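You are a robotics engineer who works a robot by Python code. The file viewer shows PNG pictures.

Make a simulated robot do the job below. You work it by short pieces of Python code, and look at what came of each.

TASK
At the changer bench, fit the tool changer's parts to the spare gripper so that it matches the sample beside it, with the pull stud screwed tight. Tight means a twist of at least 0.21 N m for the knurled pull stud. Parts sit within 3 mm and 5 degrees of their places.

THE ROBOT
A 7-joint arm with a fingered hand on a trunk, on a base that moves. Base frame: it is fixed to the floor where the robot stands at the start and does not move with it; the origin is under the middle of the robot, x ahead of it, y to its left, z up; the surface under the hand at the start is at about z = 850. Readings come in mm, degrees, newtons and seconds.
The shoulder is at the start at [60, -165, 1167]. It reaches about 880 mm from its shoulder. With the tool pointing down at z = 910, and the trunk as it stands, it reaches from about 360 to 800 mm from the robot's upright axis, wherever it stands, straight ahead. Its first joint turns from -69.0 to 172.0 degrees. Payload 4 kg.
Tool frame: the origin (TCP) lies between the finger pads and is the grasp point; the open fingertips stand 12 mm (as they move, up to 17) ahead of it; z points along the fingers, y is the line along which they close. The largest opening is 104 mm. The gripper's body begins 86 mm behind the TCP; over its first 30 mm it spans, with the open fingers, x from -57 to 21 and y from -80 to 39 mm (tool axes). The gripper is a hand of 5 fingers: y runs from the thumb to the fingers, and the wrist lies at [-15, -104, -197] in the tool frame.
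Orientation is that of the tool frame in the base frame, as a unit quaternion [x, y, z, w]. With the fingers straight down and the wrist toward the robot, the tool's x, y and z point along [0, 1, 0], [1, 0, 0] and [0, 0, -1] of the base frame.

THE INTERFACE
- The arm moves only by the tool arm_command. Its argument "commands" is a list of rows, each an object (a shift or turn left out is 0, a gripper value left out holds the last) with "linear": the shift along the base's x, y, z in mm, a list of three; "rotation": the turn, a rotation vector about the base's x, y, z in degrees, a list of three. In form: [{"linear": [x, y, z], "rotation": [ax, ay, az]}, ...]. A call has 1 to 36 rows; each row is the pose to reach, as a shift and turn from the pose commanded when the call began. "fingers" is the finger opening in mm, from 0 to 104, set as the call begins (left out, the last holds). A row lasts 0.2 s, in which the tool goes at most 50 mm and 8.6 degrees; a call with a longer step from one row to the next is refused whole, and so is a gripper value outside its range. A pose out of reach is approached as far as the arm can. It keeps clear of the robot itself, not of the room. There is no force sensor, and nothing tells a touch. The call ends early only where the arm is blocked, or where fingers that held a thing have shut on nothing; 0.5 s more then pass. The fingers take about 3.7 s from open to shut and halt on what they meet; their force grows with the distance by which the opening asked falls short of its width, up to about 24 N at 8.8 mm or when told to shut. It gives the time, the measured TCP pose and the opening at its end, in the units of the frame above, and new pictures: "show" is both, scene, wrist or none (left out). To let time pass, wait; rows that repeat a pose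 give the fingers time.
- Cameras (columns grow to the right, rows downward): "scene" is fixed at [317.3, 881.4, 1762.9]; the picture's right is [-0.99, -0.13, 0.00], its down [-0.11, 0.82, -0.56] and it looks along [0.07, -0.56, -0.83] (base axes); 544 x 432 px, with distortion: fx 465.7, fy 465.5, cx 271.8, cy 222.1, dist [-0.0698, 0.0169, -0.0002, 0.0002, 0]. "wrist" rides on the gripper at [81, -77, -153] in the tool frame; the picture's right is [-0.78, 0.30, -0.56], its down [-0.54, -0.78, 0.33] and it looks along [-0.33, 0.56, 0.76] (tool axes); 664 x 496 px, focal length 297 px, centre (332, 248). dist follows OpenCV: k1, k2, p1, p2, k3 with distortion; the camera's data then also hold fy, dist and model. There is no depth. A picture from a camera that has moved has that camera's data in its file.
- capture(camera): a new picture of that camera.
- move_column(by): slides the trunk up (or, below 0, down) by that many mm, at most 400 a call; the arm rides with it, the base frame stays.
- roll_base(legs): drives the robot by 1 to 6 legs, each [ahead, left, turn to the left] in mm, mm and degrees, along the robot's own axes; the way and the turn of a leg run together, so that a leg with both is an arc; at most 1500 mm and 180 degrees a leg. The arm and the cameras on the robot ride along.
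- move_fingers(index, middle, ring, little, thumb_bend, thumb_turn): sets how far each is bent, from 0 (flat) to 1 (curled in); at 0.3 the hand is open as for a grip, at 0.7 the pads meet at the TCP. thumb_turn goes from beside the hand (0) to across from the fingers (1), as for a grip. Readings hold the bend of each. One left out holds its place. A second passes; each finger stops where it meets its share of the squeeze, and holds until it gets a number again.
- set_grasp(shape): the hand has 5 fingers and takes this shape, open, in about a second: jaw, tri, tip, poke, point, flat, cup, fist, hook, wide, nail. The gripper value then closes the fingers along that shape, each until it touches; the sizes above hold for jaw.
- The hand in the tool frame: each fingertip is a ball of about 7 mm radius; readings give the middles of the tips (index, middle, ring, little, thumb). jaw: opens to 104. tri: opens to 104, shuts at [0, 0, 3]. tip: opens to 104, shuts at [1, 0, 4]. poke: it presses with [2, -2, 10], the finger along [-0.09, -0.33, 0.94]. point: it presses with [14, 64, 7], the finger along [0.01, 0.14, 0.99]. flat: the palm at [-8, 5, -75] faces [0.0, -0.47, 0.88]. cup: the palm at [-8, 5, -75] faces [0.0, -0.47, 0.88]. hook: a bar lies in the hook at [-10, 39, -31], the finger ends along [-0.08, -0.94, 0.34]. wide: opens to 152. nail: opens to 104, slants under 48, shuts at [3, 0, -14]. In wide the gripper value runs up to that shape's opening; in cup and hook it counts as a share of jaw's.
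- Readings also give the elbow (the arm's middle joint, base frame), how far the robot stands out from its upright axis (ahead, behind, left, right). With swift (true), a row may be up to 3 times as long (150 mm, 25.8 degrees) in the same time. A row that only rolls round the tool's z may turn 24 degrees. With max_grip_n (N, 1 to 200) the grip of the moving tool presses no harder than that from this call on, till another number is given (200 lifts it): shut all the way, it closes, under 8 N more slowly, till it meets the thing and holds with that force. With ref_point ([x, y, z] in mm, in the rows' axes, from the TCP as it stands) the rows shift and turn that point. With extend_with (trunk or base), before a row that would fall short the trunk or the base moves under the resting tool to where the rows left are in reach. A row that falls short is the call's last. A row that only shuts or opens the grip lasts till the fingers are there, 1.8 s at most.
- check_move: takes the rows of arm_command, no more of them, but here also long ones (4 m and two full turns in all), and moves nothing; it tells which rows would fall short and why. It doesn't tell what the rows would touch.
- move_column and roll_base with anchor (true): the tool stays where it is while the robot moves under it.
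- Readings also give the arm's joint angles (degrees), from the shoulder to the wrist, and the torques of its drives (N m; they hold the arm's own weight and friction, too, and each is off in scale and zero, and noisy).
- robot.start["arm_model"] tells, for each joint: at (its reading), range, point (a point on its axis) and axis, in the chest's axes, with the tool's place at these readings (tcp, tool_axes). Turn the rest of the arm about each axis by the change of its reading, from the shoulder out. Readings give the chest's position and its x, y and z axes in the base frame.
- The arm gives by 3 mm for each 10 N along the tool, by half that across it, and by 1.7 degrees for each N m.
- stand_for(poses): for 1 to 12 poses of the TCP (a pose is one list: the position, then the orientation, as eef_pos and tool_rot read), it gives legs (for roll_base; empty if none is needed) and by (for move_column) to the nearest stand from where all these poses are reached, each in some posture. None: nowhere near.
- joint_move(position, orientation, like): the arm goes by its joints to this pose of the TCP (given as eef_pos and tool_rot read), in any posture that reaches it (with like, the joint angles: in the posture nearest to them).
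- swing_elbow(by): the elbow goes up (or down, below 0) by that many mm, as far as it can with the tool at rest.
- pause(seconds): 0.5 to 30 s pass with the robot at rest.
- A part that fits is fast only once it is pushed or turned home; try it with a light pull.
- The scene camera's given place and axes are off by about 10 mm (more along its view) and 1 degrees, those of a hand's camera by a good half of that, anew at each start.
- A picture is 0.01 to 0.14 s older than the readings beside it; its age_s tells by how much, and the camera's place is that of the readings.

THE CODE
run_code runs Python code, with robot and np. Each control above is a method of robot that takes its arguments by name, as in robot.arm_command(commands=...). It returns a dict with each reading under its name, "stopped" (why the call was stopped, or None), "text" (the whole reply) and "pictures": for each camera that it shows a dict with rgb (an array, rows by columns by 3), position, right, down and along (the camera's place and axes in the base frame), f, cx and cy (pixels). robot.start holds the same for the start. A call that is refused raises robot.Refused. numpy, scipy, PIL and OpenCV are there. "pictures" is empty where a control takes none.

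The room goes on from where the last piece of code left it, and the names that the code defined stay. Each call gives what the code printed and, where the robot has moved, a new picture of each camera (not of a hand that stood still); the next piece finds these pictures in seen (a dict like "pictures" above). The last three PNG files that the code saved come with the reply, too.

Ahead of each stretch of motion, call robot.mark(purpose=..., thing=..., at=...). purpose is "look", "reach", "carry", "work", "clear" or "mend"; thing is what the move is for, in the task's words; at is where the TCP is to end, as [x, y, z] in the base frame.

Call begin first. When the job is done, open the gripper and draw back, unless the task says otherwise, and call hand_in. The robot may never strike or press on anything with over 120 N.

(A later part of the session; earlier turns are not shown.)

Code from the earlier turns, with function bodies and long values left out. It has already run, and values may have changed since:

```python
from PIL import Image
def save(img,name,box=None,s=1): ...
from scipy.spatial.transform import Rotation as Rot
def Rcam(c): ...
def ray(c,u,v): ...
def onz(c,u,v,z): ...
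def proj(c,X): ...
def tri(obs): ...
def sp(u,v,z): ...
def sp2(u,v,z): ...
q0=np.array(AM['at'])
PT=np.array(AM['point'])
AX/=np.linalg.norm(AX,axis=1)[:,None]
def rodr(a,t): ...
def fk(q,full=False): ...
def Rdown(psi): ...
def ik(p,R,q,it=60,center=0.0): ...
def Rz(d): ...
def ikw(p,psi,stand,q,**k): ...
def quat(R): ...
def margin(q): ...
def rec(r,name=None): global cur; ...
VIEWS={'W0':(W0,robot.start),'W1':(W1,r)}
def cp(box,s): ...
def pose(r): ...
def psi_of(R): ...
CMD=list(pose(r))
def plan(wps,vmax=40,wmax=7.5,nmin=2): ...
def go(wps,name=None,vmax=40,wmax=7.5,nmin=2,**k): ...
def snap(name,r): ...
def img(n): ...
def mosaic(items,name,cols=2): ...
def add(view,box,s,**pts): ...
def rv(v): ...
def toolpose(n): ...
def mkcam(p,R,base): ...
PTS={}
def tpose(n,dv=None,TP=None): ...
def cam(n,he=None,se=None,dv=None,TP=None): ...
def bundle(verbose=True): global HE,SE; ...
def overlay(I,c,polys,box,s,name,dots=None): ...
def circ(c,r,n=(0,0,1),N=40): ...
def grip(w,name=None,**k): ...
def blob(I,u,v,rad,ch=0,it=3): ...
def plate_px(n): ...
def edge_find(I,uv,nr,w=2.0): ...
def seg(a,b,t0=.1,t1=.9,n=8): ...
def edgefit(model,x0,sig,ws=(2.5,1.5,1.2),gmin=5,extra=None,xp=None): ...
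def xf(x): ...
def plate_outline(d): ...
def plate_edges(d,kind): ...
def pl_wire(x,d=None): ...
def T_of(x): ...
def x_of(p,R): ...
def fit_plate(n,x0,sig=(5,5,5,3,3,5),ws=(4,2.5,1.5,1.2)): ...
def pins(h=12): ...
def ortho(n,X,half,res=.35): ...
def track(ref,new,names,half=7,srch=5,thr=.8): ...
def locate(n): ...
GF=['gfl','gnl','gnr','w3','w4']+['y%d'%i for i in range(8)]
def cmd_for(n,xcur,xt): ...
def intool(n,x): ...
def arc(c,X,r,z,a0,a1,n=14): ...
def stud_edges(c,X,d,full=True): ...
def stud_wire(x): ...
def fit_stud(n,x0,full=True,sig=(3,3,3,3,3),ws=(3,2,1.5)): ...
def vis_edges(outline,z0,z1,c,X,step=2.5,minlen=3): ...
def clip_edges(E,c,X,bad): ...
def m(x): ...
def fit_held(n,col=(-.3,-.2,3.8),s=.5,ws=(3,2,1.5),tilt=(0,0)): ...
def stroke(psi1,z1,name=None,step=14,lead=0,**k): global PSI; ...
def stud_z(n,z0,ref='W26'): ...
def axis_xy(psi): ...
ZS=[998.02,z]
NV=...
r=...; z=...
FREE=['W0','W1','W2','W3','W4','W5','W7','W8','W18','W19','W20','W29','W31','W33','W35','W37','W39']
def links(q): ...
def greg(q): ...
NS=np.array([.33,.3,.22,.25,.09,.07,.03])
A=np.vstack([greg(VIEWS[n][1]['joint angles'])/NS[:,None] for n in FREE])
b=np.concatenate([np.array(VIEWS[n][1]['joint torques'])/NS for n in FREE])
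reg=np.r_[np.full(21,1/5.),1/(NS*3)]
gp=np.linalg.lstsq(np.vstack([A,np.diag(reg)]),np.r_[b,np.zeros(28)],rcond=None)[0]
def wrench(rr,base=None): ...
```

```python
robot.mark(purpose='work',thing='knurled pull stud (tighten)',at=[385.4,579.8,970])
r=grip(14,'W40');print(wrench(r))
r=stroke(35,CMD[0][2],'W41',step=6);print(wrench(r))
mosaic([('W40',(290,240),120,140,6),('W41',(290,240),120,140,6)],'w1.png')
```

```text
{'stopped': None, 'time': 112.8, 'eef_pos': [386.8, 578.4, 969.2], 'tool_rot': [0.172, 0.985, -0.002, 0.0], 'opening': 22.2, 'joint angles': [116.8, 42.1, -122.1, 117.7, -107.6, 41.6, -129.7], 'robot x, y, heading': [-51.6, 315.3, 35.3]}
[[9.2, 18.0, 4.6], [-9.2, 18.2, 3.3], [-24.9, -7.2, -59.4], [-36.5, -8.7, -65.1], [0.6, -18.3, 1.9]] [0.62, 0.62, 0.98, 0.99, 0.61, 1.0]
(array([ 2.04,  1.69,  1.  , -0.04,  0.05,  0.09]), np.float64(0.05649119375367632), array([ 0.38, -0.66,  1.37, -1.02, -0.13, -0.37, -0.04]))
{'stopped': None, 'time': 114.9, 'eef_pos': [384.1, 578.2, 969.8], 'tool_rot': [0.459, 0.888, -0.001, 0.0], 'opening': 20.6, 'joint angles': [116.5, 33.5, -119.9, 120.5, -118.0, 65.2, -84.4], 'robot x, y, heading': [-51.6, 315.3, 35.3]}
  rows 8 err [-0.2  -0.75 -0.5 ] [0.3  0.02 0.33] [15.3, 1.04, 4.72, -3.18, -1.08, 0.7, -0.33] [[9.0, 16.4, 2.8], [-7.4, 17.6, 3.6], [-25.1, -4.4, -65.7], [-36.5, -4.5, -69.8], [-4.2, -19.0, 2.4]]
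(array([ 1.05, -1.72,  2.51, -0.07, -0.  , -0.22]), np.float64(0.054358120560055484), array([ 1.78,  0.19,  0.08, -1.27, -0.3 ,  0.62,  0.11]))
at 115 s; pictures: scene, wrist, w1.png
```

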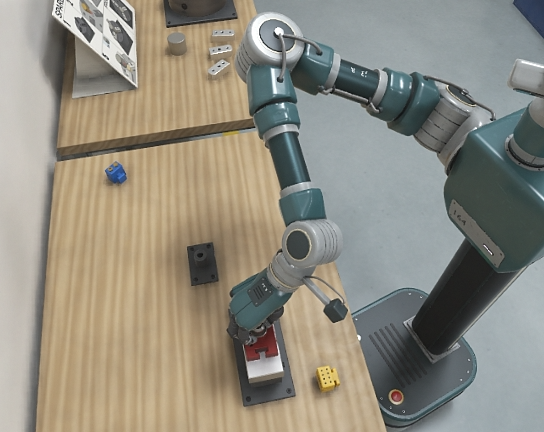

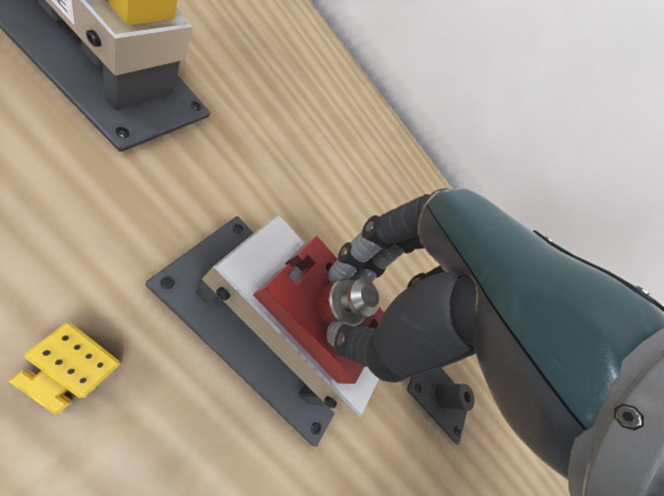

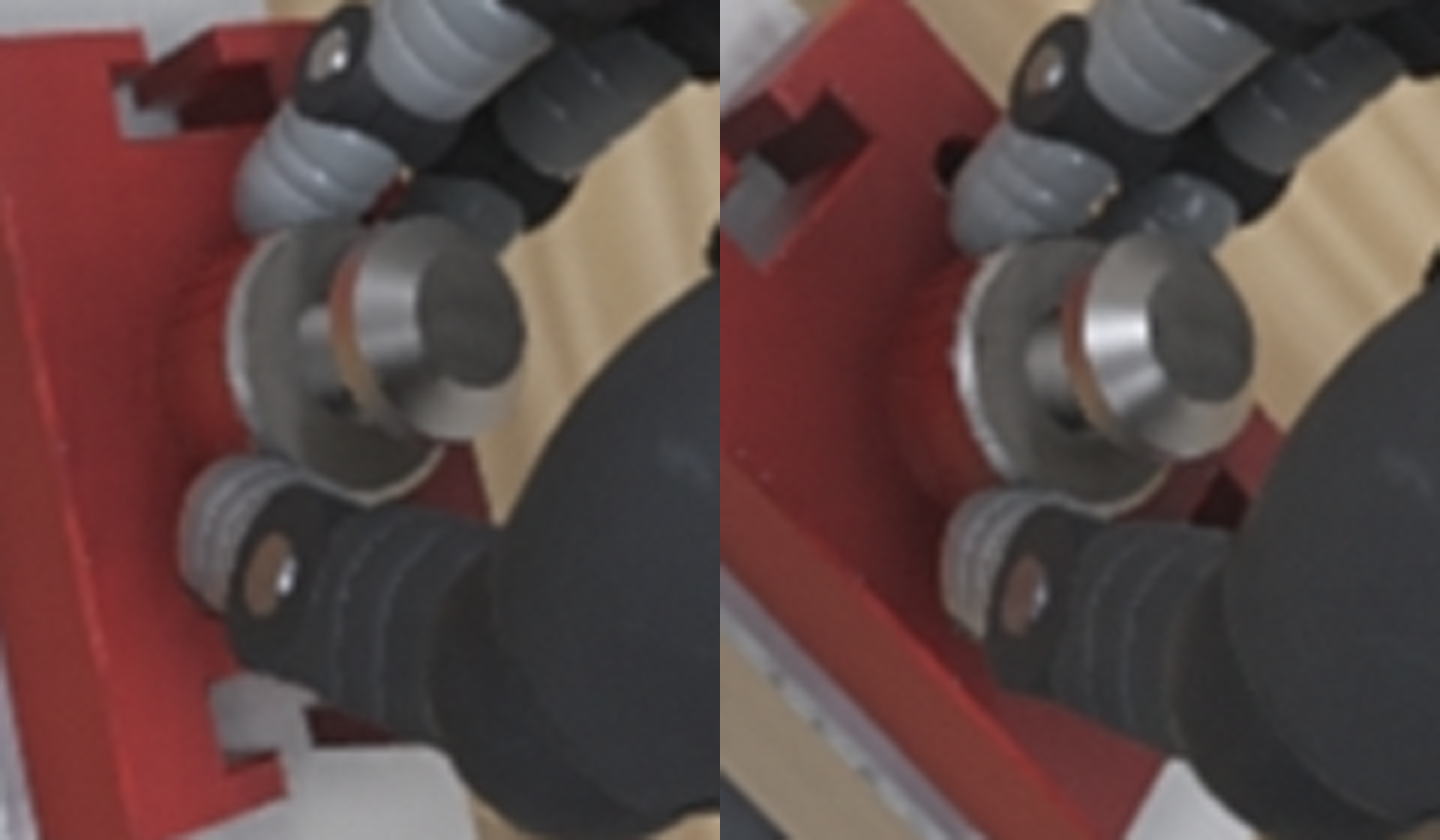

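```python
r=stroke(5,CMD[0][2],'W42',step=6);print(wrench(r))
r=stroke(-25,CMD[0][2],'W43',step=6);print(wrench(r))
mosaic([('W42',(290,240),120,140,6),('W43',(290,240),120,140,6)],'w1.png')
```

```text
{'stopped': None, 'time': 116.8, 'eef_pos': [387.2, 584.7, 970.1], 'tool_rot': [0.674, 0.738, 0.002, -0.003], 'opening': 18.4, 'joint angles': [115.5, 23.7, -117.9, 114.8, -109.0, 82.7, -58.2], 'robot x, y, heading': [-51.4, 315.7, 35.3]}
  rows 7 err [ 2.9  5.3 -0.2] [ 0.73 -0.13  0.19] [14.35, 2.86, 2.53, 1.43, 1.44, 2.15, -0.93] [[8.8, 12.3, 1.8], [-9.0, 17.9, 4.4], [-25.1, -4.4, -65.7], [-36.5, -4.5, -69.8], [12.8, 2.2, -4.4]]
(array([-12.94,  -7.43,   4.73,   0.01,   0.  ,  -0.03]), np.float64(0.05549426854200281), array([ 0.18,  1.05, -1.76,  3.52,  2.21,  1.76, -0.47]))
{'stopped': None, 'time': 118.7, 'eef_pos': [389.5, 584.4, 973.7], 'tool_rot': [0.844, 0.537, 0.004, -0.004], 'opening': 16.8, 'joint angles': [113.1, 16.4, -115.6, 103.9, -95.6, 96.4, -37.0], 'robot x, y, heading': [-51.6, 315.3, 35.3]}
  rows 7 err [5.2 5.  3.4] [ 0.8  -0.51 -0.07] [11.24, 0.72, 2.53, 2.67, 3.0, 1.58, -1.09] [[9.1, 12.0, 3.2], [-7.4, 18.0, 5.8], [-24.0, -4.1, -64.5], [-37.2, -6.0, -70.1], [11.9, -5.6, -1.1]]
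(array([-16.42,  -2.36,  -1.9 ,  -0.04,   0.02,  -0.05]), np.float64(0.05650703409637024), array([-3.73, -1.73, -1.6 ,  4.87,  3.63,  1.02, -0.62]))
at 119 s; pictures: scene, wrist, w1.png
```

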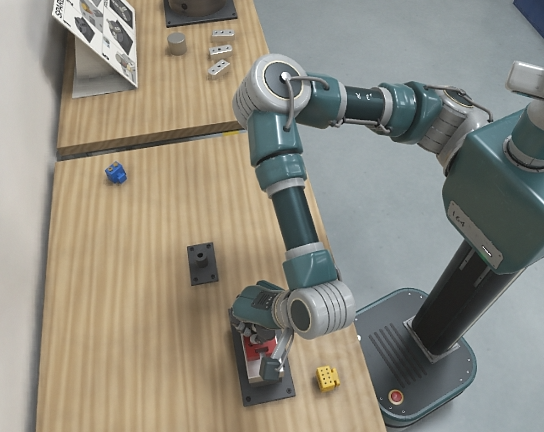

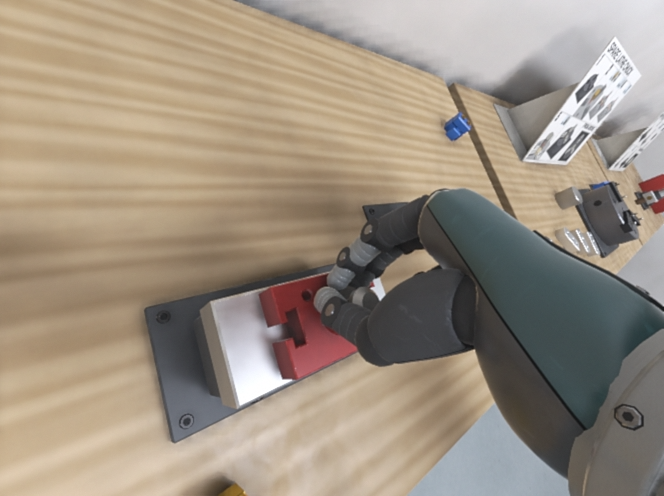

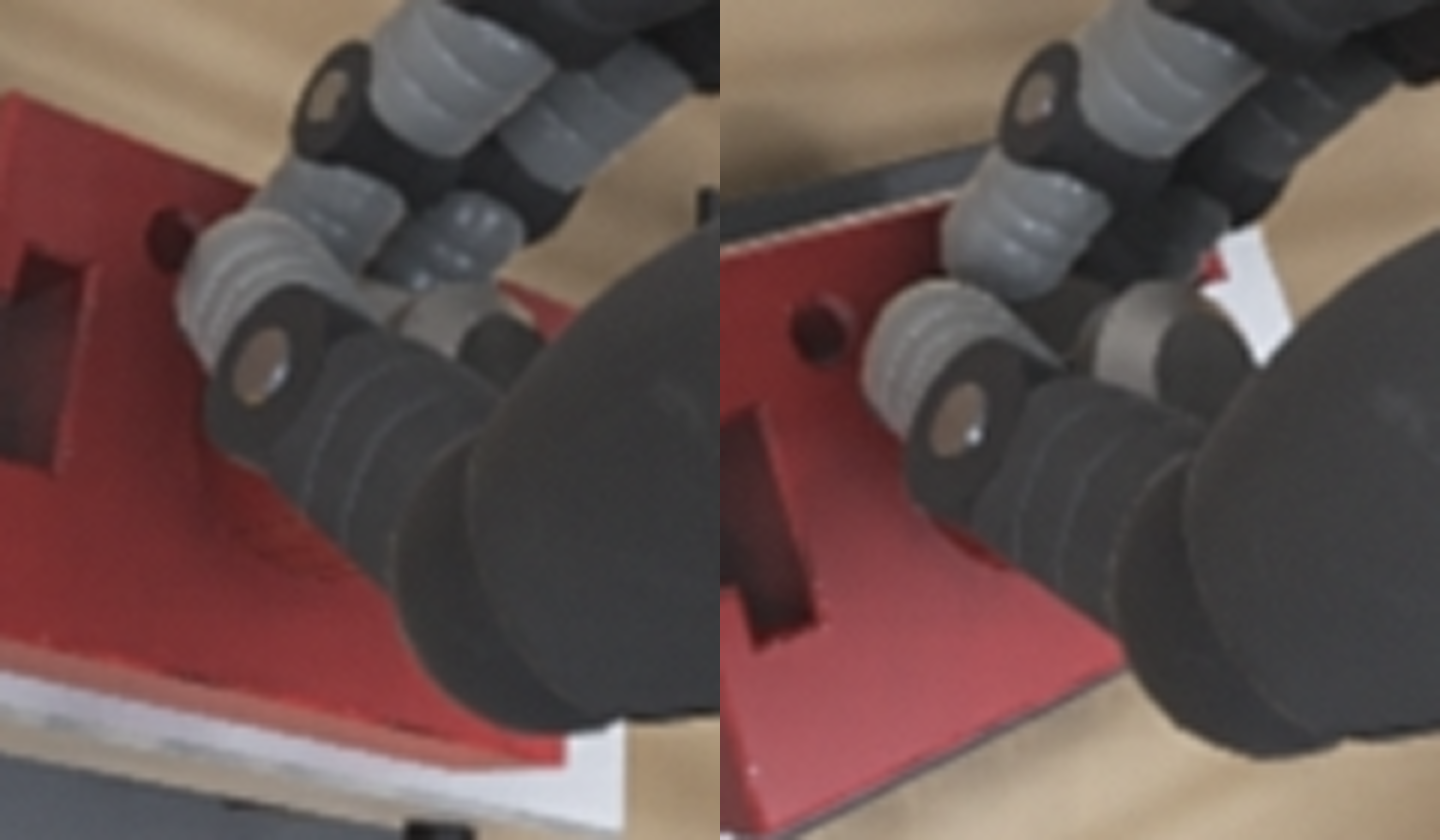

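```python
robot.mark(purpose='mend',thing='knurled pull stud (thumb slid off; grip anew to tighten)',at=[385.4,579.8,970])
r=grip(42,'W44');print(wrench(r))
save(img('W44'),'w2.png',(245,235,405,395),6)
if abs(r['fingertips'][4][0])<3:
    r=stroke(70,969.9,'W45',step=20);print(wrench(r))
    z=stud_z('W45',z);ZS.append(z)
    def avg(n,k=8):
        c,rr=VIEWS[n];c=dict(c);c['rgb']=np.mean([c['rgb']]+[robot.capture(camera='wrist')['pictures']['wrist']['rgb'] for _ in range(k-1)],0).round().astype(np.uint8);VIEWS[n]=(c,rr)
    avg('W45')
    mosaic([('W39',(305,265),80,75,9),('W45',(305,265),80,75,9)],'w1.png')
```

```text
{'stopped': None, 'time': 119.8, 'eef_pos': [385.2, 579.1, 969.7], 'tool_rot': [0.843, 0.538, -0.002, -0.003], 'opening': 42.4, 'joint angles': [112.7, 16.3, -115.8, 104.1, -95.2, 96.3, -37.4], 'robot x, y, heading': [-51.8, 315.2, 35.3]}
[[8.5, 27.8, 3.7], [-9.6, 28.5, 4.0], [-24.8, -6.9, -54.6], [-37.1, -6.6, -63.5], [0.8, -30.6, 3.4]] [0.53, 0.54, 0.95, 0.97, 0.53, 1.0]
(array([-0.65,  0.38,  1.21,  0.01, -0.01,  0.07]), np.float64(0.055707049282929945), array([ 1.09, -0.35,  0.13,  0.28,  0.04, -0.04, -0.06]))
{'stopped': None, 'time': 121.6, 'eef_pos': [386.2, 579.2, 970.4], 'tool_rot': [0.172, 0.985, -0.002, 0.002], 'opening': 41.9, 'joint angles': [117.1, 41.9, -122.1, 117.6, -107.5, 41.6, -129.8], 'robot x, y, heading': [-51.6, 315.3, 35.3]}
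  rows 7 err [1.9 1.3 0.5] [0.08 0.01 0.19] [13.11, 0.21, 5.04, -1.84, -0.49, -0.56, -0.51] [[8.5, 27.8, 3.7], [-9.6, 28.5, 4.0], [-24.8, -6.9, -54.6], [-37.5, -8.3, -62.0], [-0.5, -29.1, 3.5]]
(array([-0.28, -0.27, -0.3 ,  0.05,  0.03,  0.13]), np.float64(0.05669738644161109), array([-0.32,  0.23, -0.17,  0.05,  0.12, -0.05, -0.08]))
W45 dv [ 0.39  0.2  -0.08  0.06 -0.02 -0.01] n 10 rms 0.05 []
edge rms 0.33 med 0.15 56 / 60
edge rms 0.32 med 0.19 56 / 60
W45 stud top z 992.94 side 0.06 gap 1.14 tool [386.19 579.86 970.34]
at 122 s; pictures: scene, wrist, w2.png, w1.png
```

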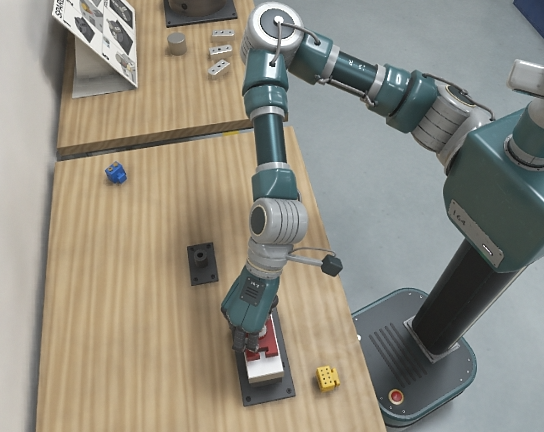

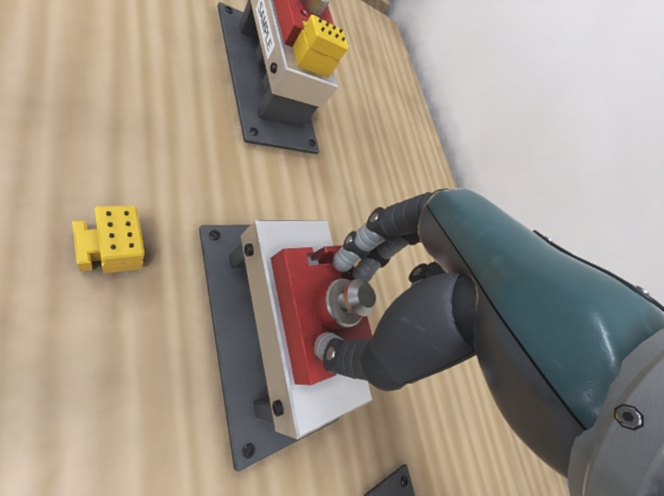

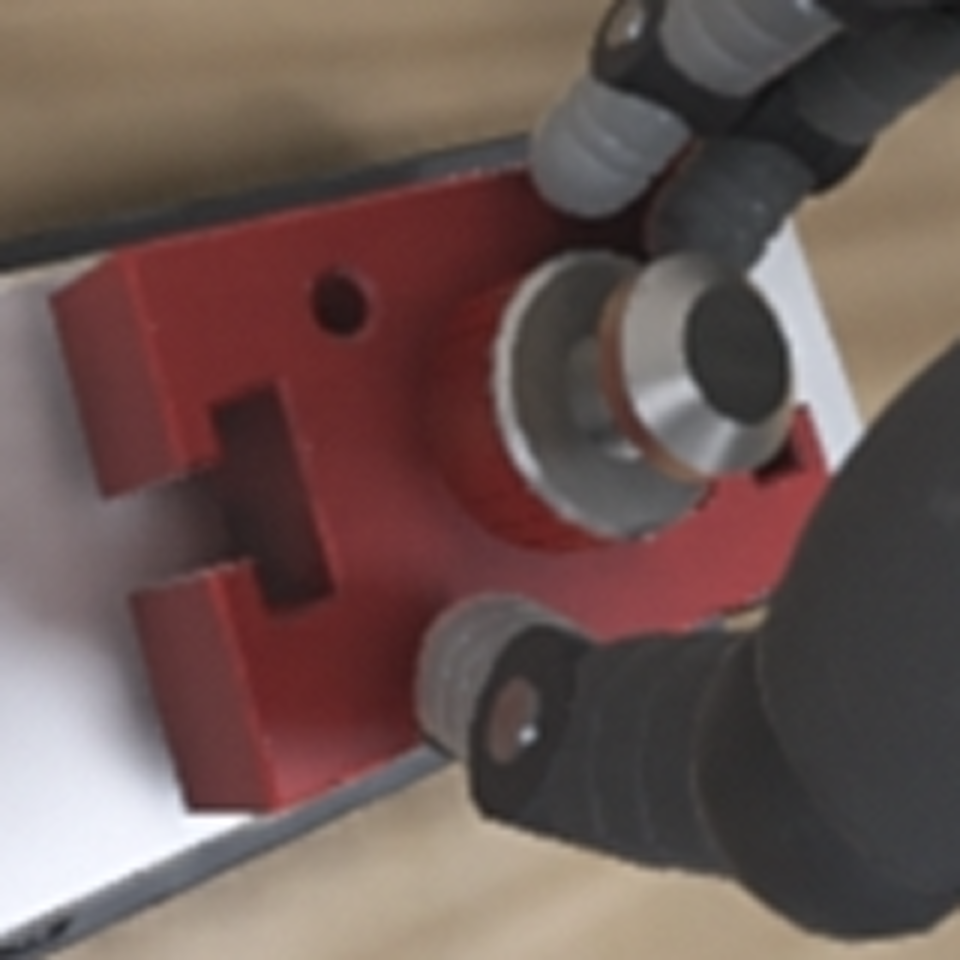

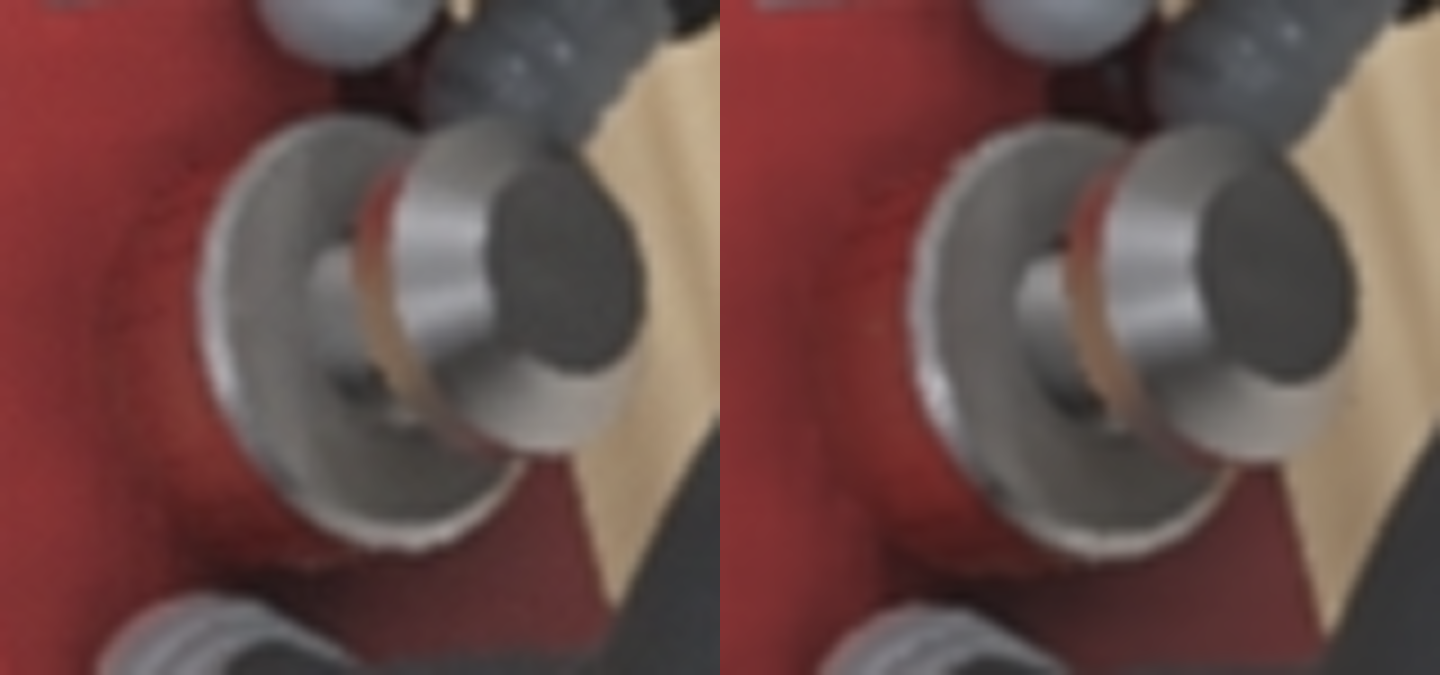

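```python
robot.mark(purpose='work',thing='knurled pull stud (tighten)',at=[385.4,579.8,969.5])
r=go([(CMD[0]+[-.5,-.3,-.7],CMD[1])],nmin=6,fingers=16);print(r['fingertips'],wrench(r)[0]);TQ=[r]
for psi in(60,52,44):
    r=stroke(psi,CMD[0][2],None,step=6);w=wrench(r);print('   W',w);TQ.append(r)
    th=r['fingertips'][4]
    if th[0]<-5.5 or th[1]>-15 or r['stopped']:break
snap('W46',r);save(img('W46'),'w1.png',(290,240,410,380),6)
```

```text
{'stopped': None, 'time': 123.7, 'eef_pos': [385.4, 577.7, 969.4], 'tool_rot': [0.174, 0.985, 0.0, 0.002], 'opening': 21.6, 'joint angles': [117.0, 42.2, -122.1, 118.0, -108.1, 41.7, -129.1], 'robot x, y, heading': [-51.6, 315.3, 35.3]}
  rows 6 err [1.6 0.1 0.2] [ 0.31 -0.03 -0.04]
[[9.3, 17.4, 3.6], [-8.7, 17.2, 3.0], [-25.4, -5.8, -64.3], [-37.7, -5.7, -70.5], [-0.2, -18.5, 3.5]] [-2.27 -1.67 -0.19  0.03  0.05  0.12]
{'stopped': None, 'time': 124.8, 'eef_pos': [384.3, 579.0, 969.6], 'tool_rot': [0.256, 0.967, -0.003, -0.002], 'opening': 21.7, 'joint angles': [117.0, 40.2, -121.8, 119.4, -113.8, 47.5, -114.2], 'robot x, y, heading': [-51.7, 315.3, 35.3]}
  rows 4 err [0.  0.8 0.4] [0.11 0.45 0.34] [13.11, 0.11, 4.17, -2.78, -0.62, 0.19, -0.45] [[9.7, 16.1, 4.9], [-9.6, 19.2, 3.9], [-25.7, -4.7, -64.5], [-37.7, -5.7, -70.5], [-2.7, -19.3, 2.2]]
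   W (array([ 1.01, -1.35, -1.33, -0.05,  0.04, -0.1 ]), np.float64(0.054576417559892156), array([-0.25, -0.06, -0.87, -0.92,  0.06,  0.51, -0.01]))
{'stopped': None, 'time': 125.8, 'eef_pos': [383.9, 579.2, 969.5], 'tool_rot': [0.321, 0.947, -0.002, 0.001], 'opening': 21.5, 'joint angles': [116.6, 38.5, -120.8, 120.4, -117.0, 53.4, -103.8], 'robot x, y, heading': [-51.6, 315.3, 35.3]}
  rows 3 err [-0.4   0.76  0.3 ] [0.14 0.05 0.55] [13.58, 0.77, 3.2, -2.82, -0.56, 0.58, -0.32] [[10.2, 16.1, 4.0], [-9.3, 19.5, 3.6], [-25.7, -4.7, -64.5], [-37.7, -5.7, -70.5], [-4.3, -18.8, 2.5]]
   W (array([ 0.78, -2.37, -1.59, -0.03,  0.03, -0.29]), np.float64(0.054149206750509625), array([ 0.23,  0.4 , -1.72, -0.98,  0.16,  0.76,  0.11]))
{'stopped': None, 'time': 126.6, 'eef_pos': [383.4, 580.3, 968.6], 'tool_rot': [0.383, 0.924, -0.002, 0.002], 'opening': 21.6, 'joint angles': [116.2, 36.4, -120.1, 120.7, -118.3, 59.0, -94.9], 'robot x, y, heading': [-51.6, 315.4, 35.3]}
  rows 3 err [-0.9   1.62 -0.6 ] [ 0.1  -0.09  0.97] [13.82, 2.34, 3.42, -3.75, -0.9, 0.87, -0.25] [[9.7, 14.3, 4.0], [-7.6, 18.6, 3.5], [-25.7, -4.7, -64.5], [-37.7, -5.7, -70.5], [-4.3, -18.8, 2.5]]
   W (array([ 2.64, -3.25, -0.9 ,  0.04,  0.04, -0.34]), np.float64(0.053928754243486685), array([ 0.39,  1.75, -1.39, -1.91, -0.14,  0.94,  0.18]))
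at 127 s; pictures: scene, wrist, w1.png
```

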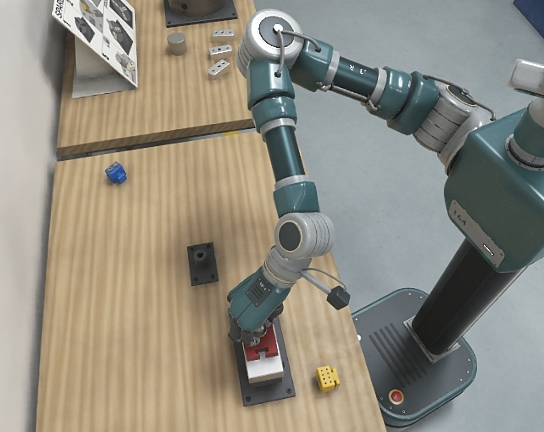

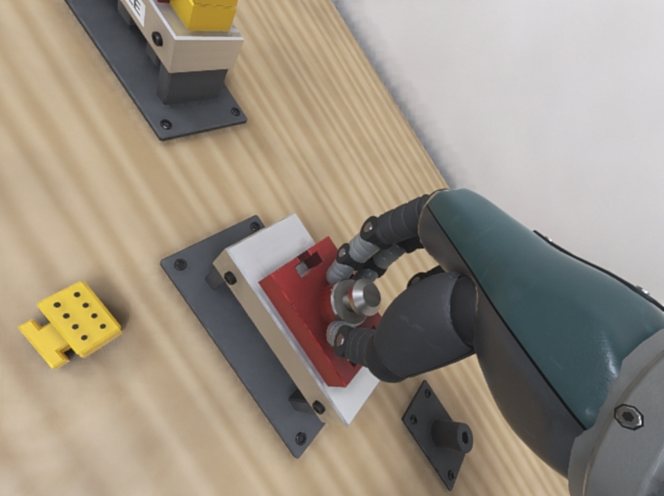

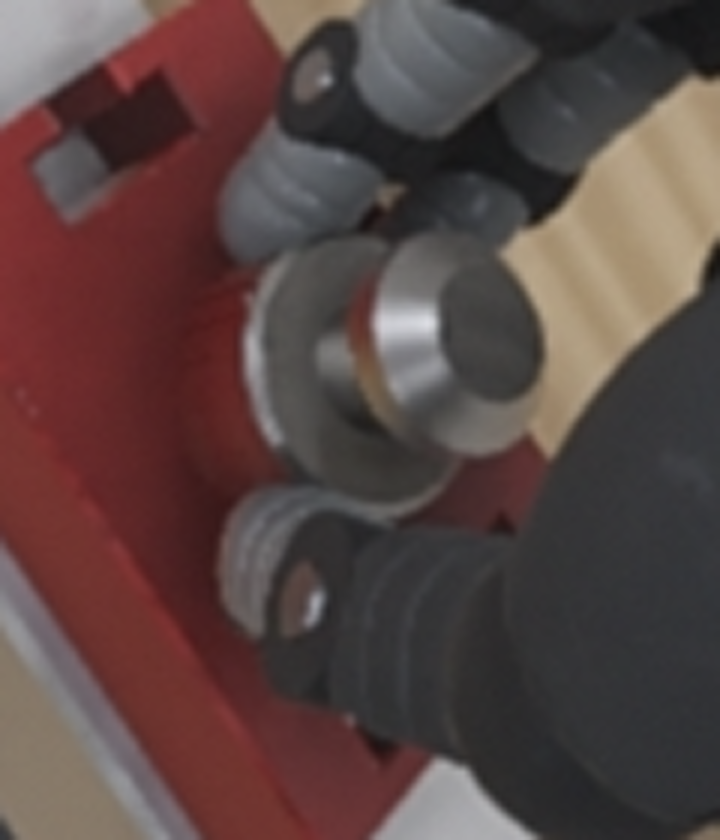

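```python
YD=np.array([PTS['y%d'%i] for i in range(8)]);yc=YD.mean(0);d=YD[0]+YD[4]-YD[3]-YD[7];yh=np.degrees(np.arctan2(d[1],d[0]))+90;print(yc,yh)
# dims: lower half thickness a, half width b, height h; upper a2,b2,H; neck half width n, head from x1 to x2, half width t
def mod_wire(x,d):
    a,b,h,a2,b2,H,n,x1,x2,t=d;X=xf(x)
    lo=np.array([(-a,-b),(a,-b),(a,-n),(x1,-n),(x1,-t),(x2,-t),(x2,t),(x1,t),(x1,n),(a,n),(a,b),(-a,b),(-a,-b)]);up=np.array([(-a2,-b2),(a2,-b2),(a2,b2),(-a2,b2),(-a2,-b2)])
    return [(X(np.c_[lo,np.zeros(13)]),(0,200,255)),(X(np.c_[lo,np.full(13,h)]),(255,0,255)),(X(np.c_[up,np.full(5,H)]),(0,160,0))]
YM=np.array([11,19.5,21,10.5,18.5,40.5,9,16.3,23.5,15.2]);xy_=np.r_[yc[:2],850.5,0,0,yh]
def multi(items,name,half=45,s=7,cols=2):
    ims=[]
    for n,polys,ctr in items:
        c=cam(n);u,v=proj(c,ctr)[0].astype(int);u=int(np.clip(u,half,664-half));v=int(np.clip(v,half,496-half))
        overlay(img(n),c,polys,(u-half,v-half,u+half,v+half),s,'/tmp/t.png');ims.append(np.array(Image.open('/tmp/t.png')))
    while len(ims)%cols: ims.append(ims[0]*0)
    Image.fromarray(np.vstack([np.hstack(ims[i:i+cols]) for i in range(0,len(ims),cols)])).save(name)
track('W12','W41',GF,half=5.5);locate('W41');track('W12','W46',GF,half=5.5);locate('W46')
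multi([(n,mod_wire(xy_,YM),xf(xy_)([5,0,25])) for n in('W13','W41','W45','W1')],'w1.png',half=62,s=6)
wps=[(CMD[0]+[0,0,42],Rdown(46)),((320,605,1005),Rdown(78)),((*yc[:2],925),Rdown(yh-90)),((*yc[:2],885),Rdown(yh-90))]
print(robot.check_move(commands=plan(wps,25))['text'])
```

```text
[254.79 623.4  891.55] 201.51854785806782
W41 dv [-0.34  0.54 -0.97 -0.09 -0.02 -0.01] n 12 rms 0.08 []
  skip gfl 0.72
W46 dv [ 0.09 -0.39 -0.22  0.06 -0.02  0.35] n 11 rms 0.1 []
every row is in reach
fingertips at the last pose, as now bent (base frame): [[241.0, 634.0, 881.0], [257.0, 645.0, 882.0], [281.0, 628.0, 950.0], [292.0, 632.0, 955.0], [266.0, 608.0, 883.0]]
at 127 s; pictures: scene, wrist, t.png, w1.png
```

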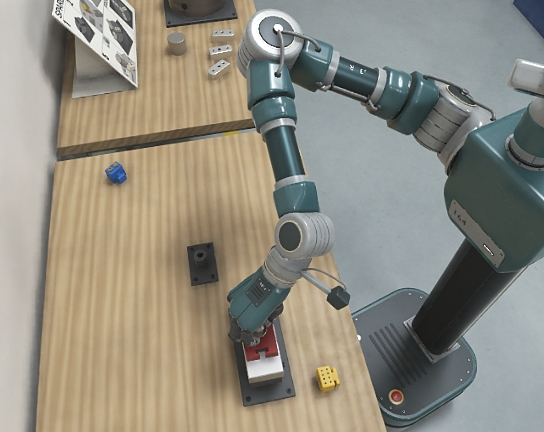

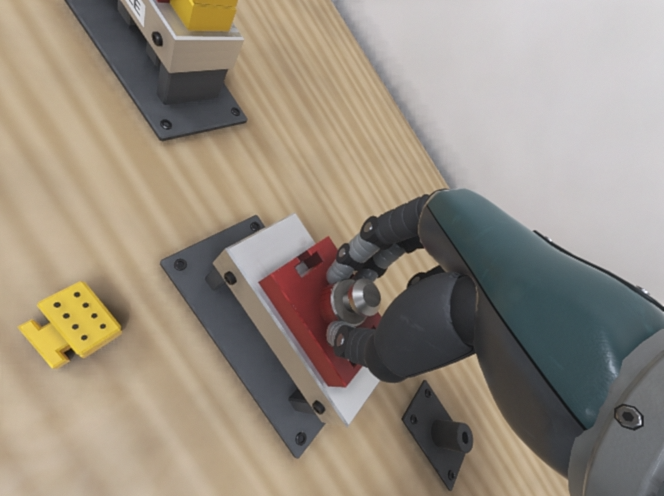

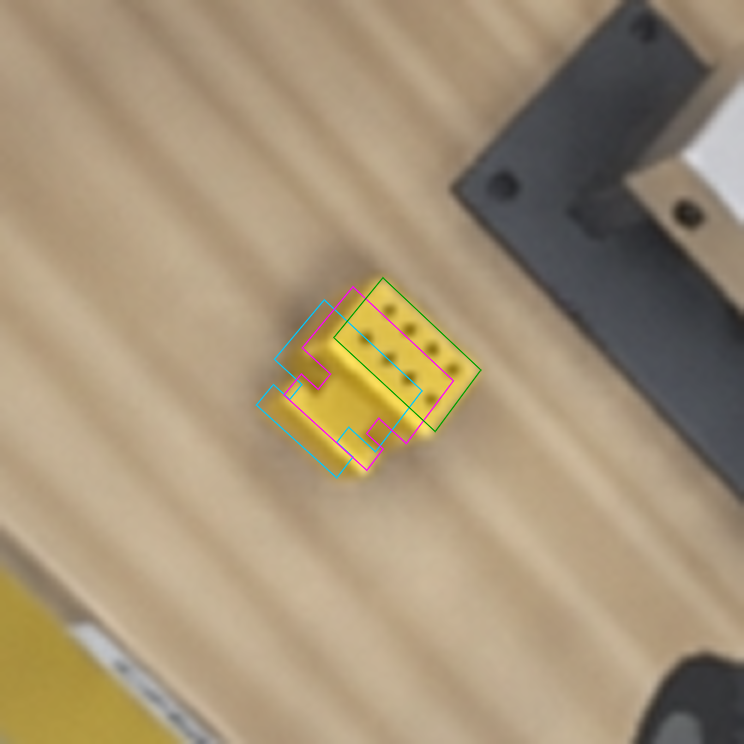

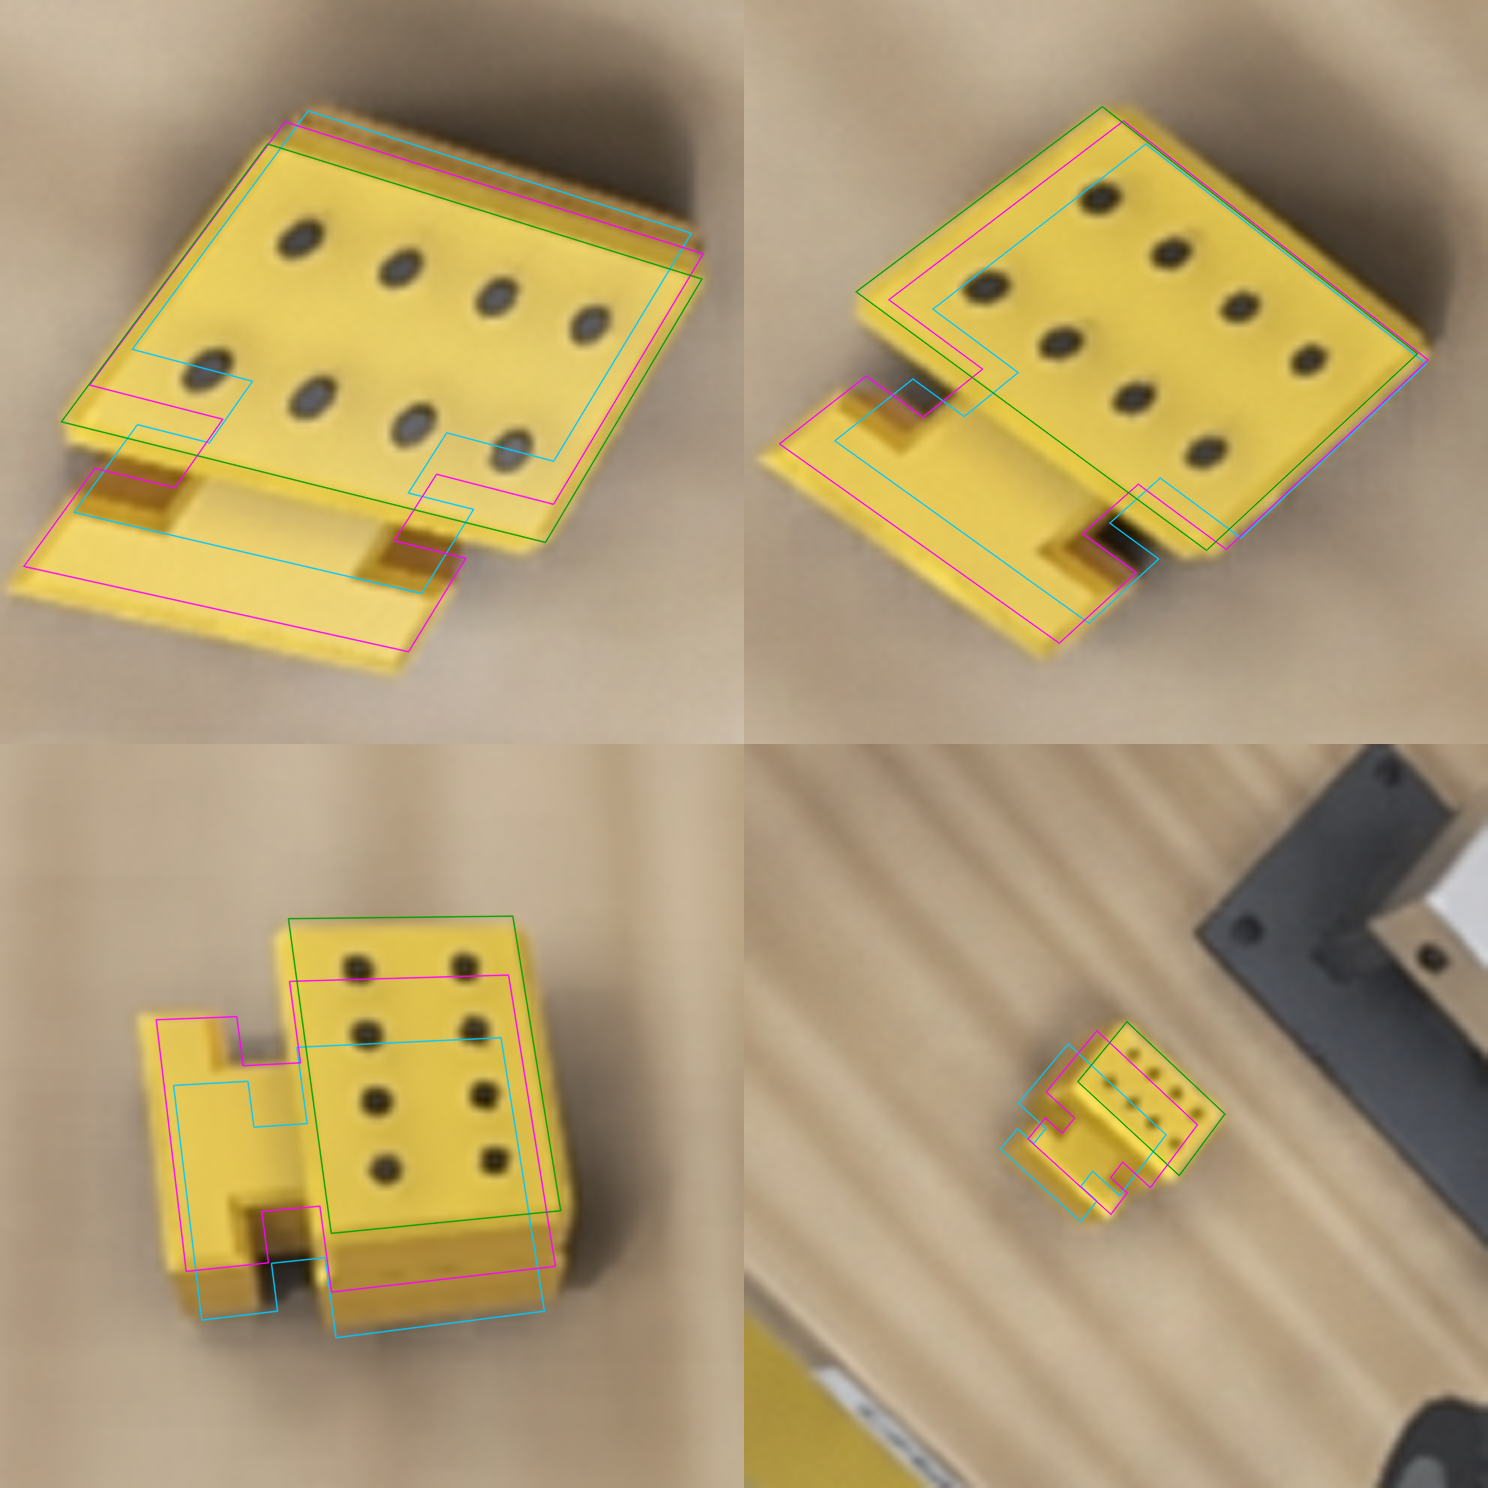

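```python
robot.mark(purpose='clear',thing='knurled pull stud',at=[385,580,1012])
r=grip(42);print(wrench(r))
robot.mark(purpose='reach',thing='yellow module',at=[254.8,623.4,885])
r=go([(CMD[0]+[0,0,42],Rdown(46)),((320,604,1006),Rdown(78)),((yc[0]-1,yc[1]-1,922),Rdown(yh-90))],'W47',vmax=25,fingers=54);print(r['fingertips'],wrench(r)[0])
YF=['y%d'%i for i in range(8)]
track('W45','W47',YF,thr=.7);locate('W47');print(tpose('W47')[0]-CMD[0])
YM=np.array([12,19,21,12,18,40.3,8.8,18.4,25.3,15.2])
overlay(img('W47'),cam('W47'),mod_wire(xy_,YM),(250,240,390,380),8,'w1.png')
```

```text
{'stopped': None, 'time': 128.1, 'eef_pos': [384.6, 579.2, 969.2], 'tool_rot': [0.392, 0.92, -0.002, 0.001], 'opening': 46.0, 'joint angles': [116.2, 36.2, -120.0, 120.7, -118.3, 59.8, -93.8], 'robot x, y, heading': [-51.6, 315.3, 35.3]}
[[7.8, 31.5, 4.4], [-9.0, 28.4, 4.1], [-25.3, -7.6, -58.1], [-35.5, -8.2, -62.6], [-1.4, -29.1, 2.3]] [0.51, 0.54, 0.97, 0.97, 0.52, 1.0]
(array([ 0.43,  0.32, -0.8 , -0.06,  0.  ,  0.02]), np.float64(0.05392952878440832), array([-0.12, -0.71, -0.21, -0.15,  0.01,  0.02, -0.05]))
{'stopped': None, 'time': 131.1, 'eef_pos': [253.2, 623.8, 921.5], 'tool_rot': [-0.187, 0.982, 0.0, -0.002], 'opening': 55.1, 'joint angles': [105.3, 30.4, -116.2, 115.8, -91.2, 31.3, -171.0], 'robot x, y, heading': [-51.6, 315.3, 35.3]}
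  rows 13 err [-0.59  1.4  -0.5 ] [-0.04  0.23  0.04]
[[9.2, 33.3, 2.7], [-9.4, 33.9, 4.7], [-25.2, -6.8, -55.7], [-36.0, -8.3, -62.0], [-0.4, -34.0, 2.7]] [-0.8  -0.16  0.53 -0.03  0.05  0.05]
W47 dv [ 0.77  0.35  0.06 -0.   -0.   -0.02] n 8 rms 0.06 []
[0.19 2.14 0.03]
at 131 s; pictures: scene, wrist, w1.png
```

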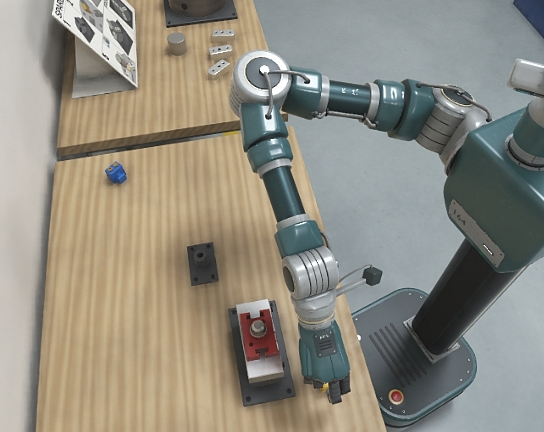

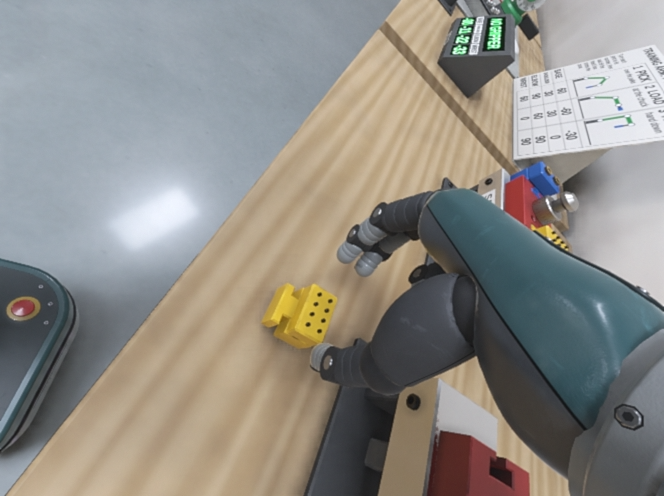

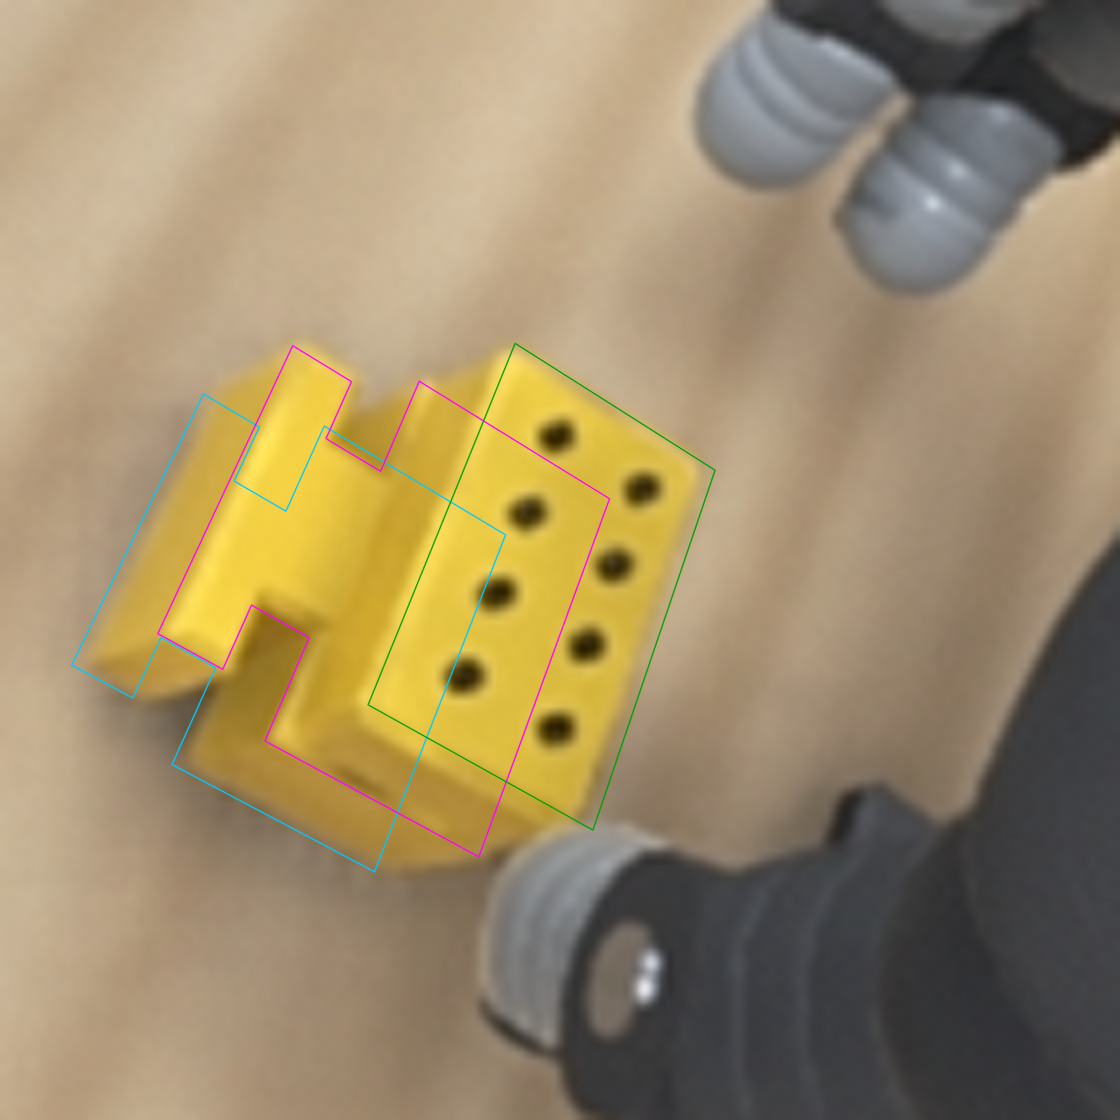

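```python
err=tpose('W47')[0]-CMD[0];Rg=Rdown(yh-90);tp=np.r_[yc[:2],884.8]-.5*Rg[:,1]
r=go([(tp-err+[0,0,18],Rg),(tp-err,Rg)],'W48',vmax=15);avg('W48',4)
track('W47','W48',YF,thr=.7);locate('W48');off=Rg.T@(tpose('W48')[0]-tp);print('off in tool',off,np.degrees(Rot.from_matrix(tpose('W48')[1]@Rg.T).as_rotvec()))
overlay(img('W48'),cam('W48'),mod_wire(xy_,YM),(270,235,410,375),8,'w1.png')
if abs(off[0])<1.2 and abs(off).max()<2 and not r['stopped']:
    r=grip(28.5,'W49')
    robot.mark(purpose='carry',thing='yellow module into the wide slot',at=[402.7,528,970])
    r=go([(CMD[0]+[0,0,10],CMD[1])],'W50',vmax=4);print(r['fingertips'])
    mosaic([('W49',(270,235),140,140,5),('W50',(270,235),140,140,5)],'w2.png')
```

```text
{'stopped': None, 'time': 132.5, 'eef_pos': [253.6, 622.3, 883.7], 'tool_rot': [-0.187, 0.982, 0.0, -0.002], 'opening': 55.1, 'joint angles': [102.2, 29.3, -119.5, 114.7, -97.5, 27.8, -168.1], 'robot x, y, heading': [-51.6, 315.3, 35.3]}
  rows 5 err [-1.18  1.51 -1.07] [-0.04  0.23  0.04]
W48 dv [ 1.13  0.05  0.55  0.01  0.01 -0.  ] n 8 rms 0.04 []
off in tool [-0.08 -0.19  0.69] [-0.07  0.29  0.07]
{'stopped': None, 'time': 133.8, 'eef_pos': [253.7, 622.4, 884.0], 'tool_rot': [-0.187, 0.982, 0.0, -0.002], 'opening': 32.3, 'joint angles': [102.2, 29.3, -119.4, 114.7, -97.4, 27.8, -168.1], 'robot x, y, heading': [-51.6, 315.3, 35.3]}
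[[8.9, 23.6, 4.0], [-9.5, 24.2, 3.1], [-25.3, -6.9, -61.7], [-36.3, -7.8, -66.9], [0.5, -23.4, 3.3]] [0.57, 0.58, 0.99, 1.0, 0.57, 1.0]
{'stopped': None, 'time': 135.1, 'eef_pos': [255.4, 621.1, 894.0], 'tool_rot': [-0.187, 0.982, 0.0, -0.002], 'opening': 33.0, 'joint angles': [103.2, 29.7, -118.8, 115.2, -95.8, 28.6, -168.9], 'robot x, y, heading': [-51.6, 315.3, 35.3]}
  rows 5 err [ 0.62  0.31 -0.77] [-0.04  0.23  0.04]
[[8.7, 23.2, 4.4], [-8.8, 24.0, 4.6], [-24.9, -5.3, -64.4], [-36.5, -5.2, -71.3], [-0.2, -25.6, 2.3]]
at 135 s; pictures: scene, wrist, w1.png, w2.png
```

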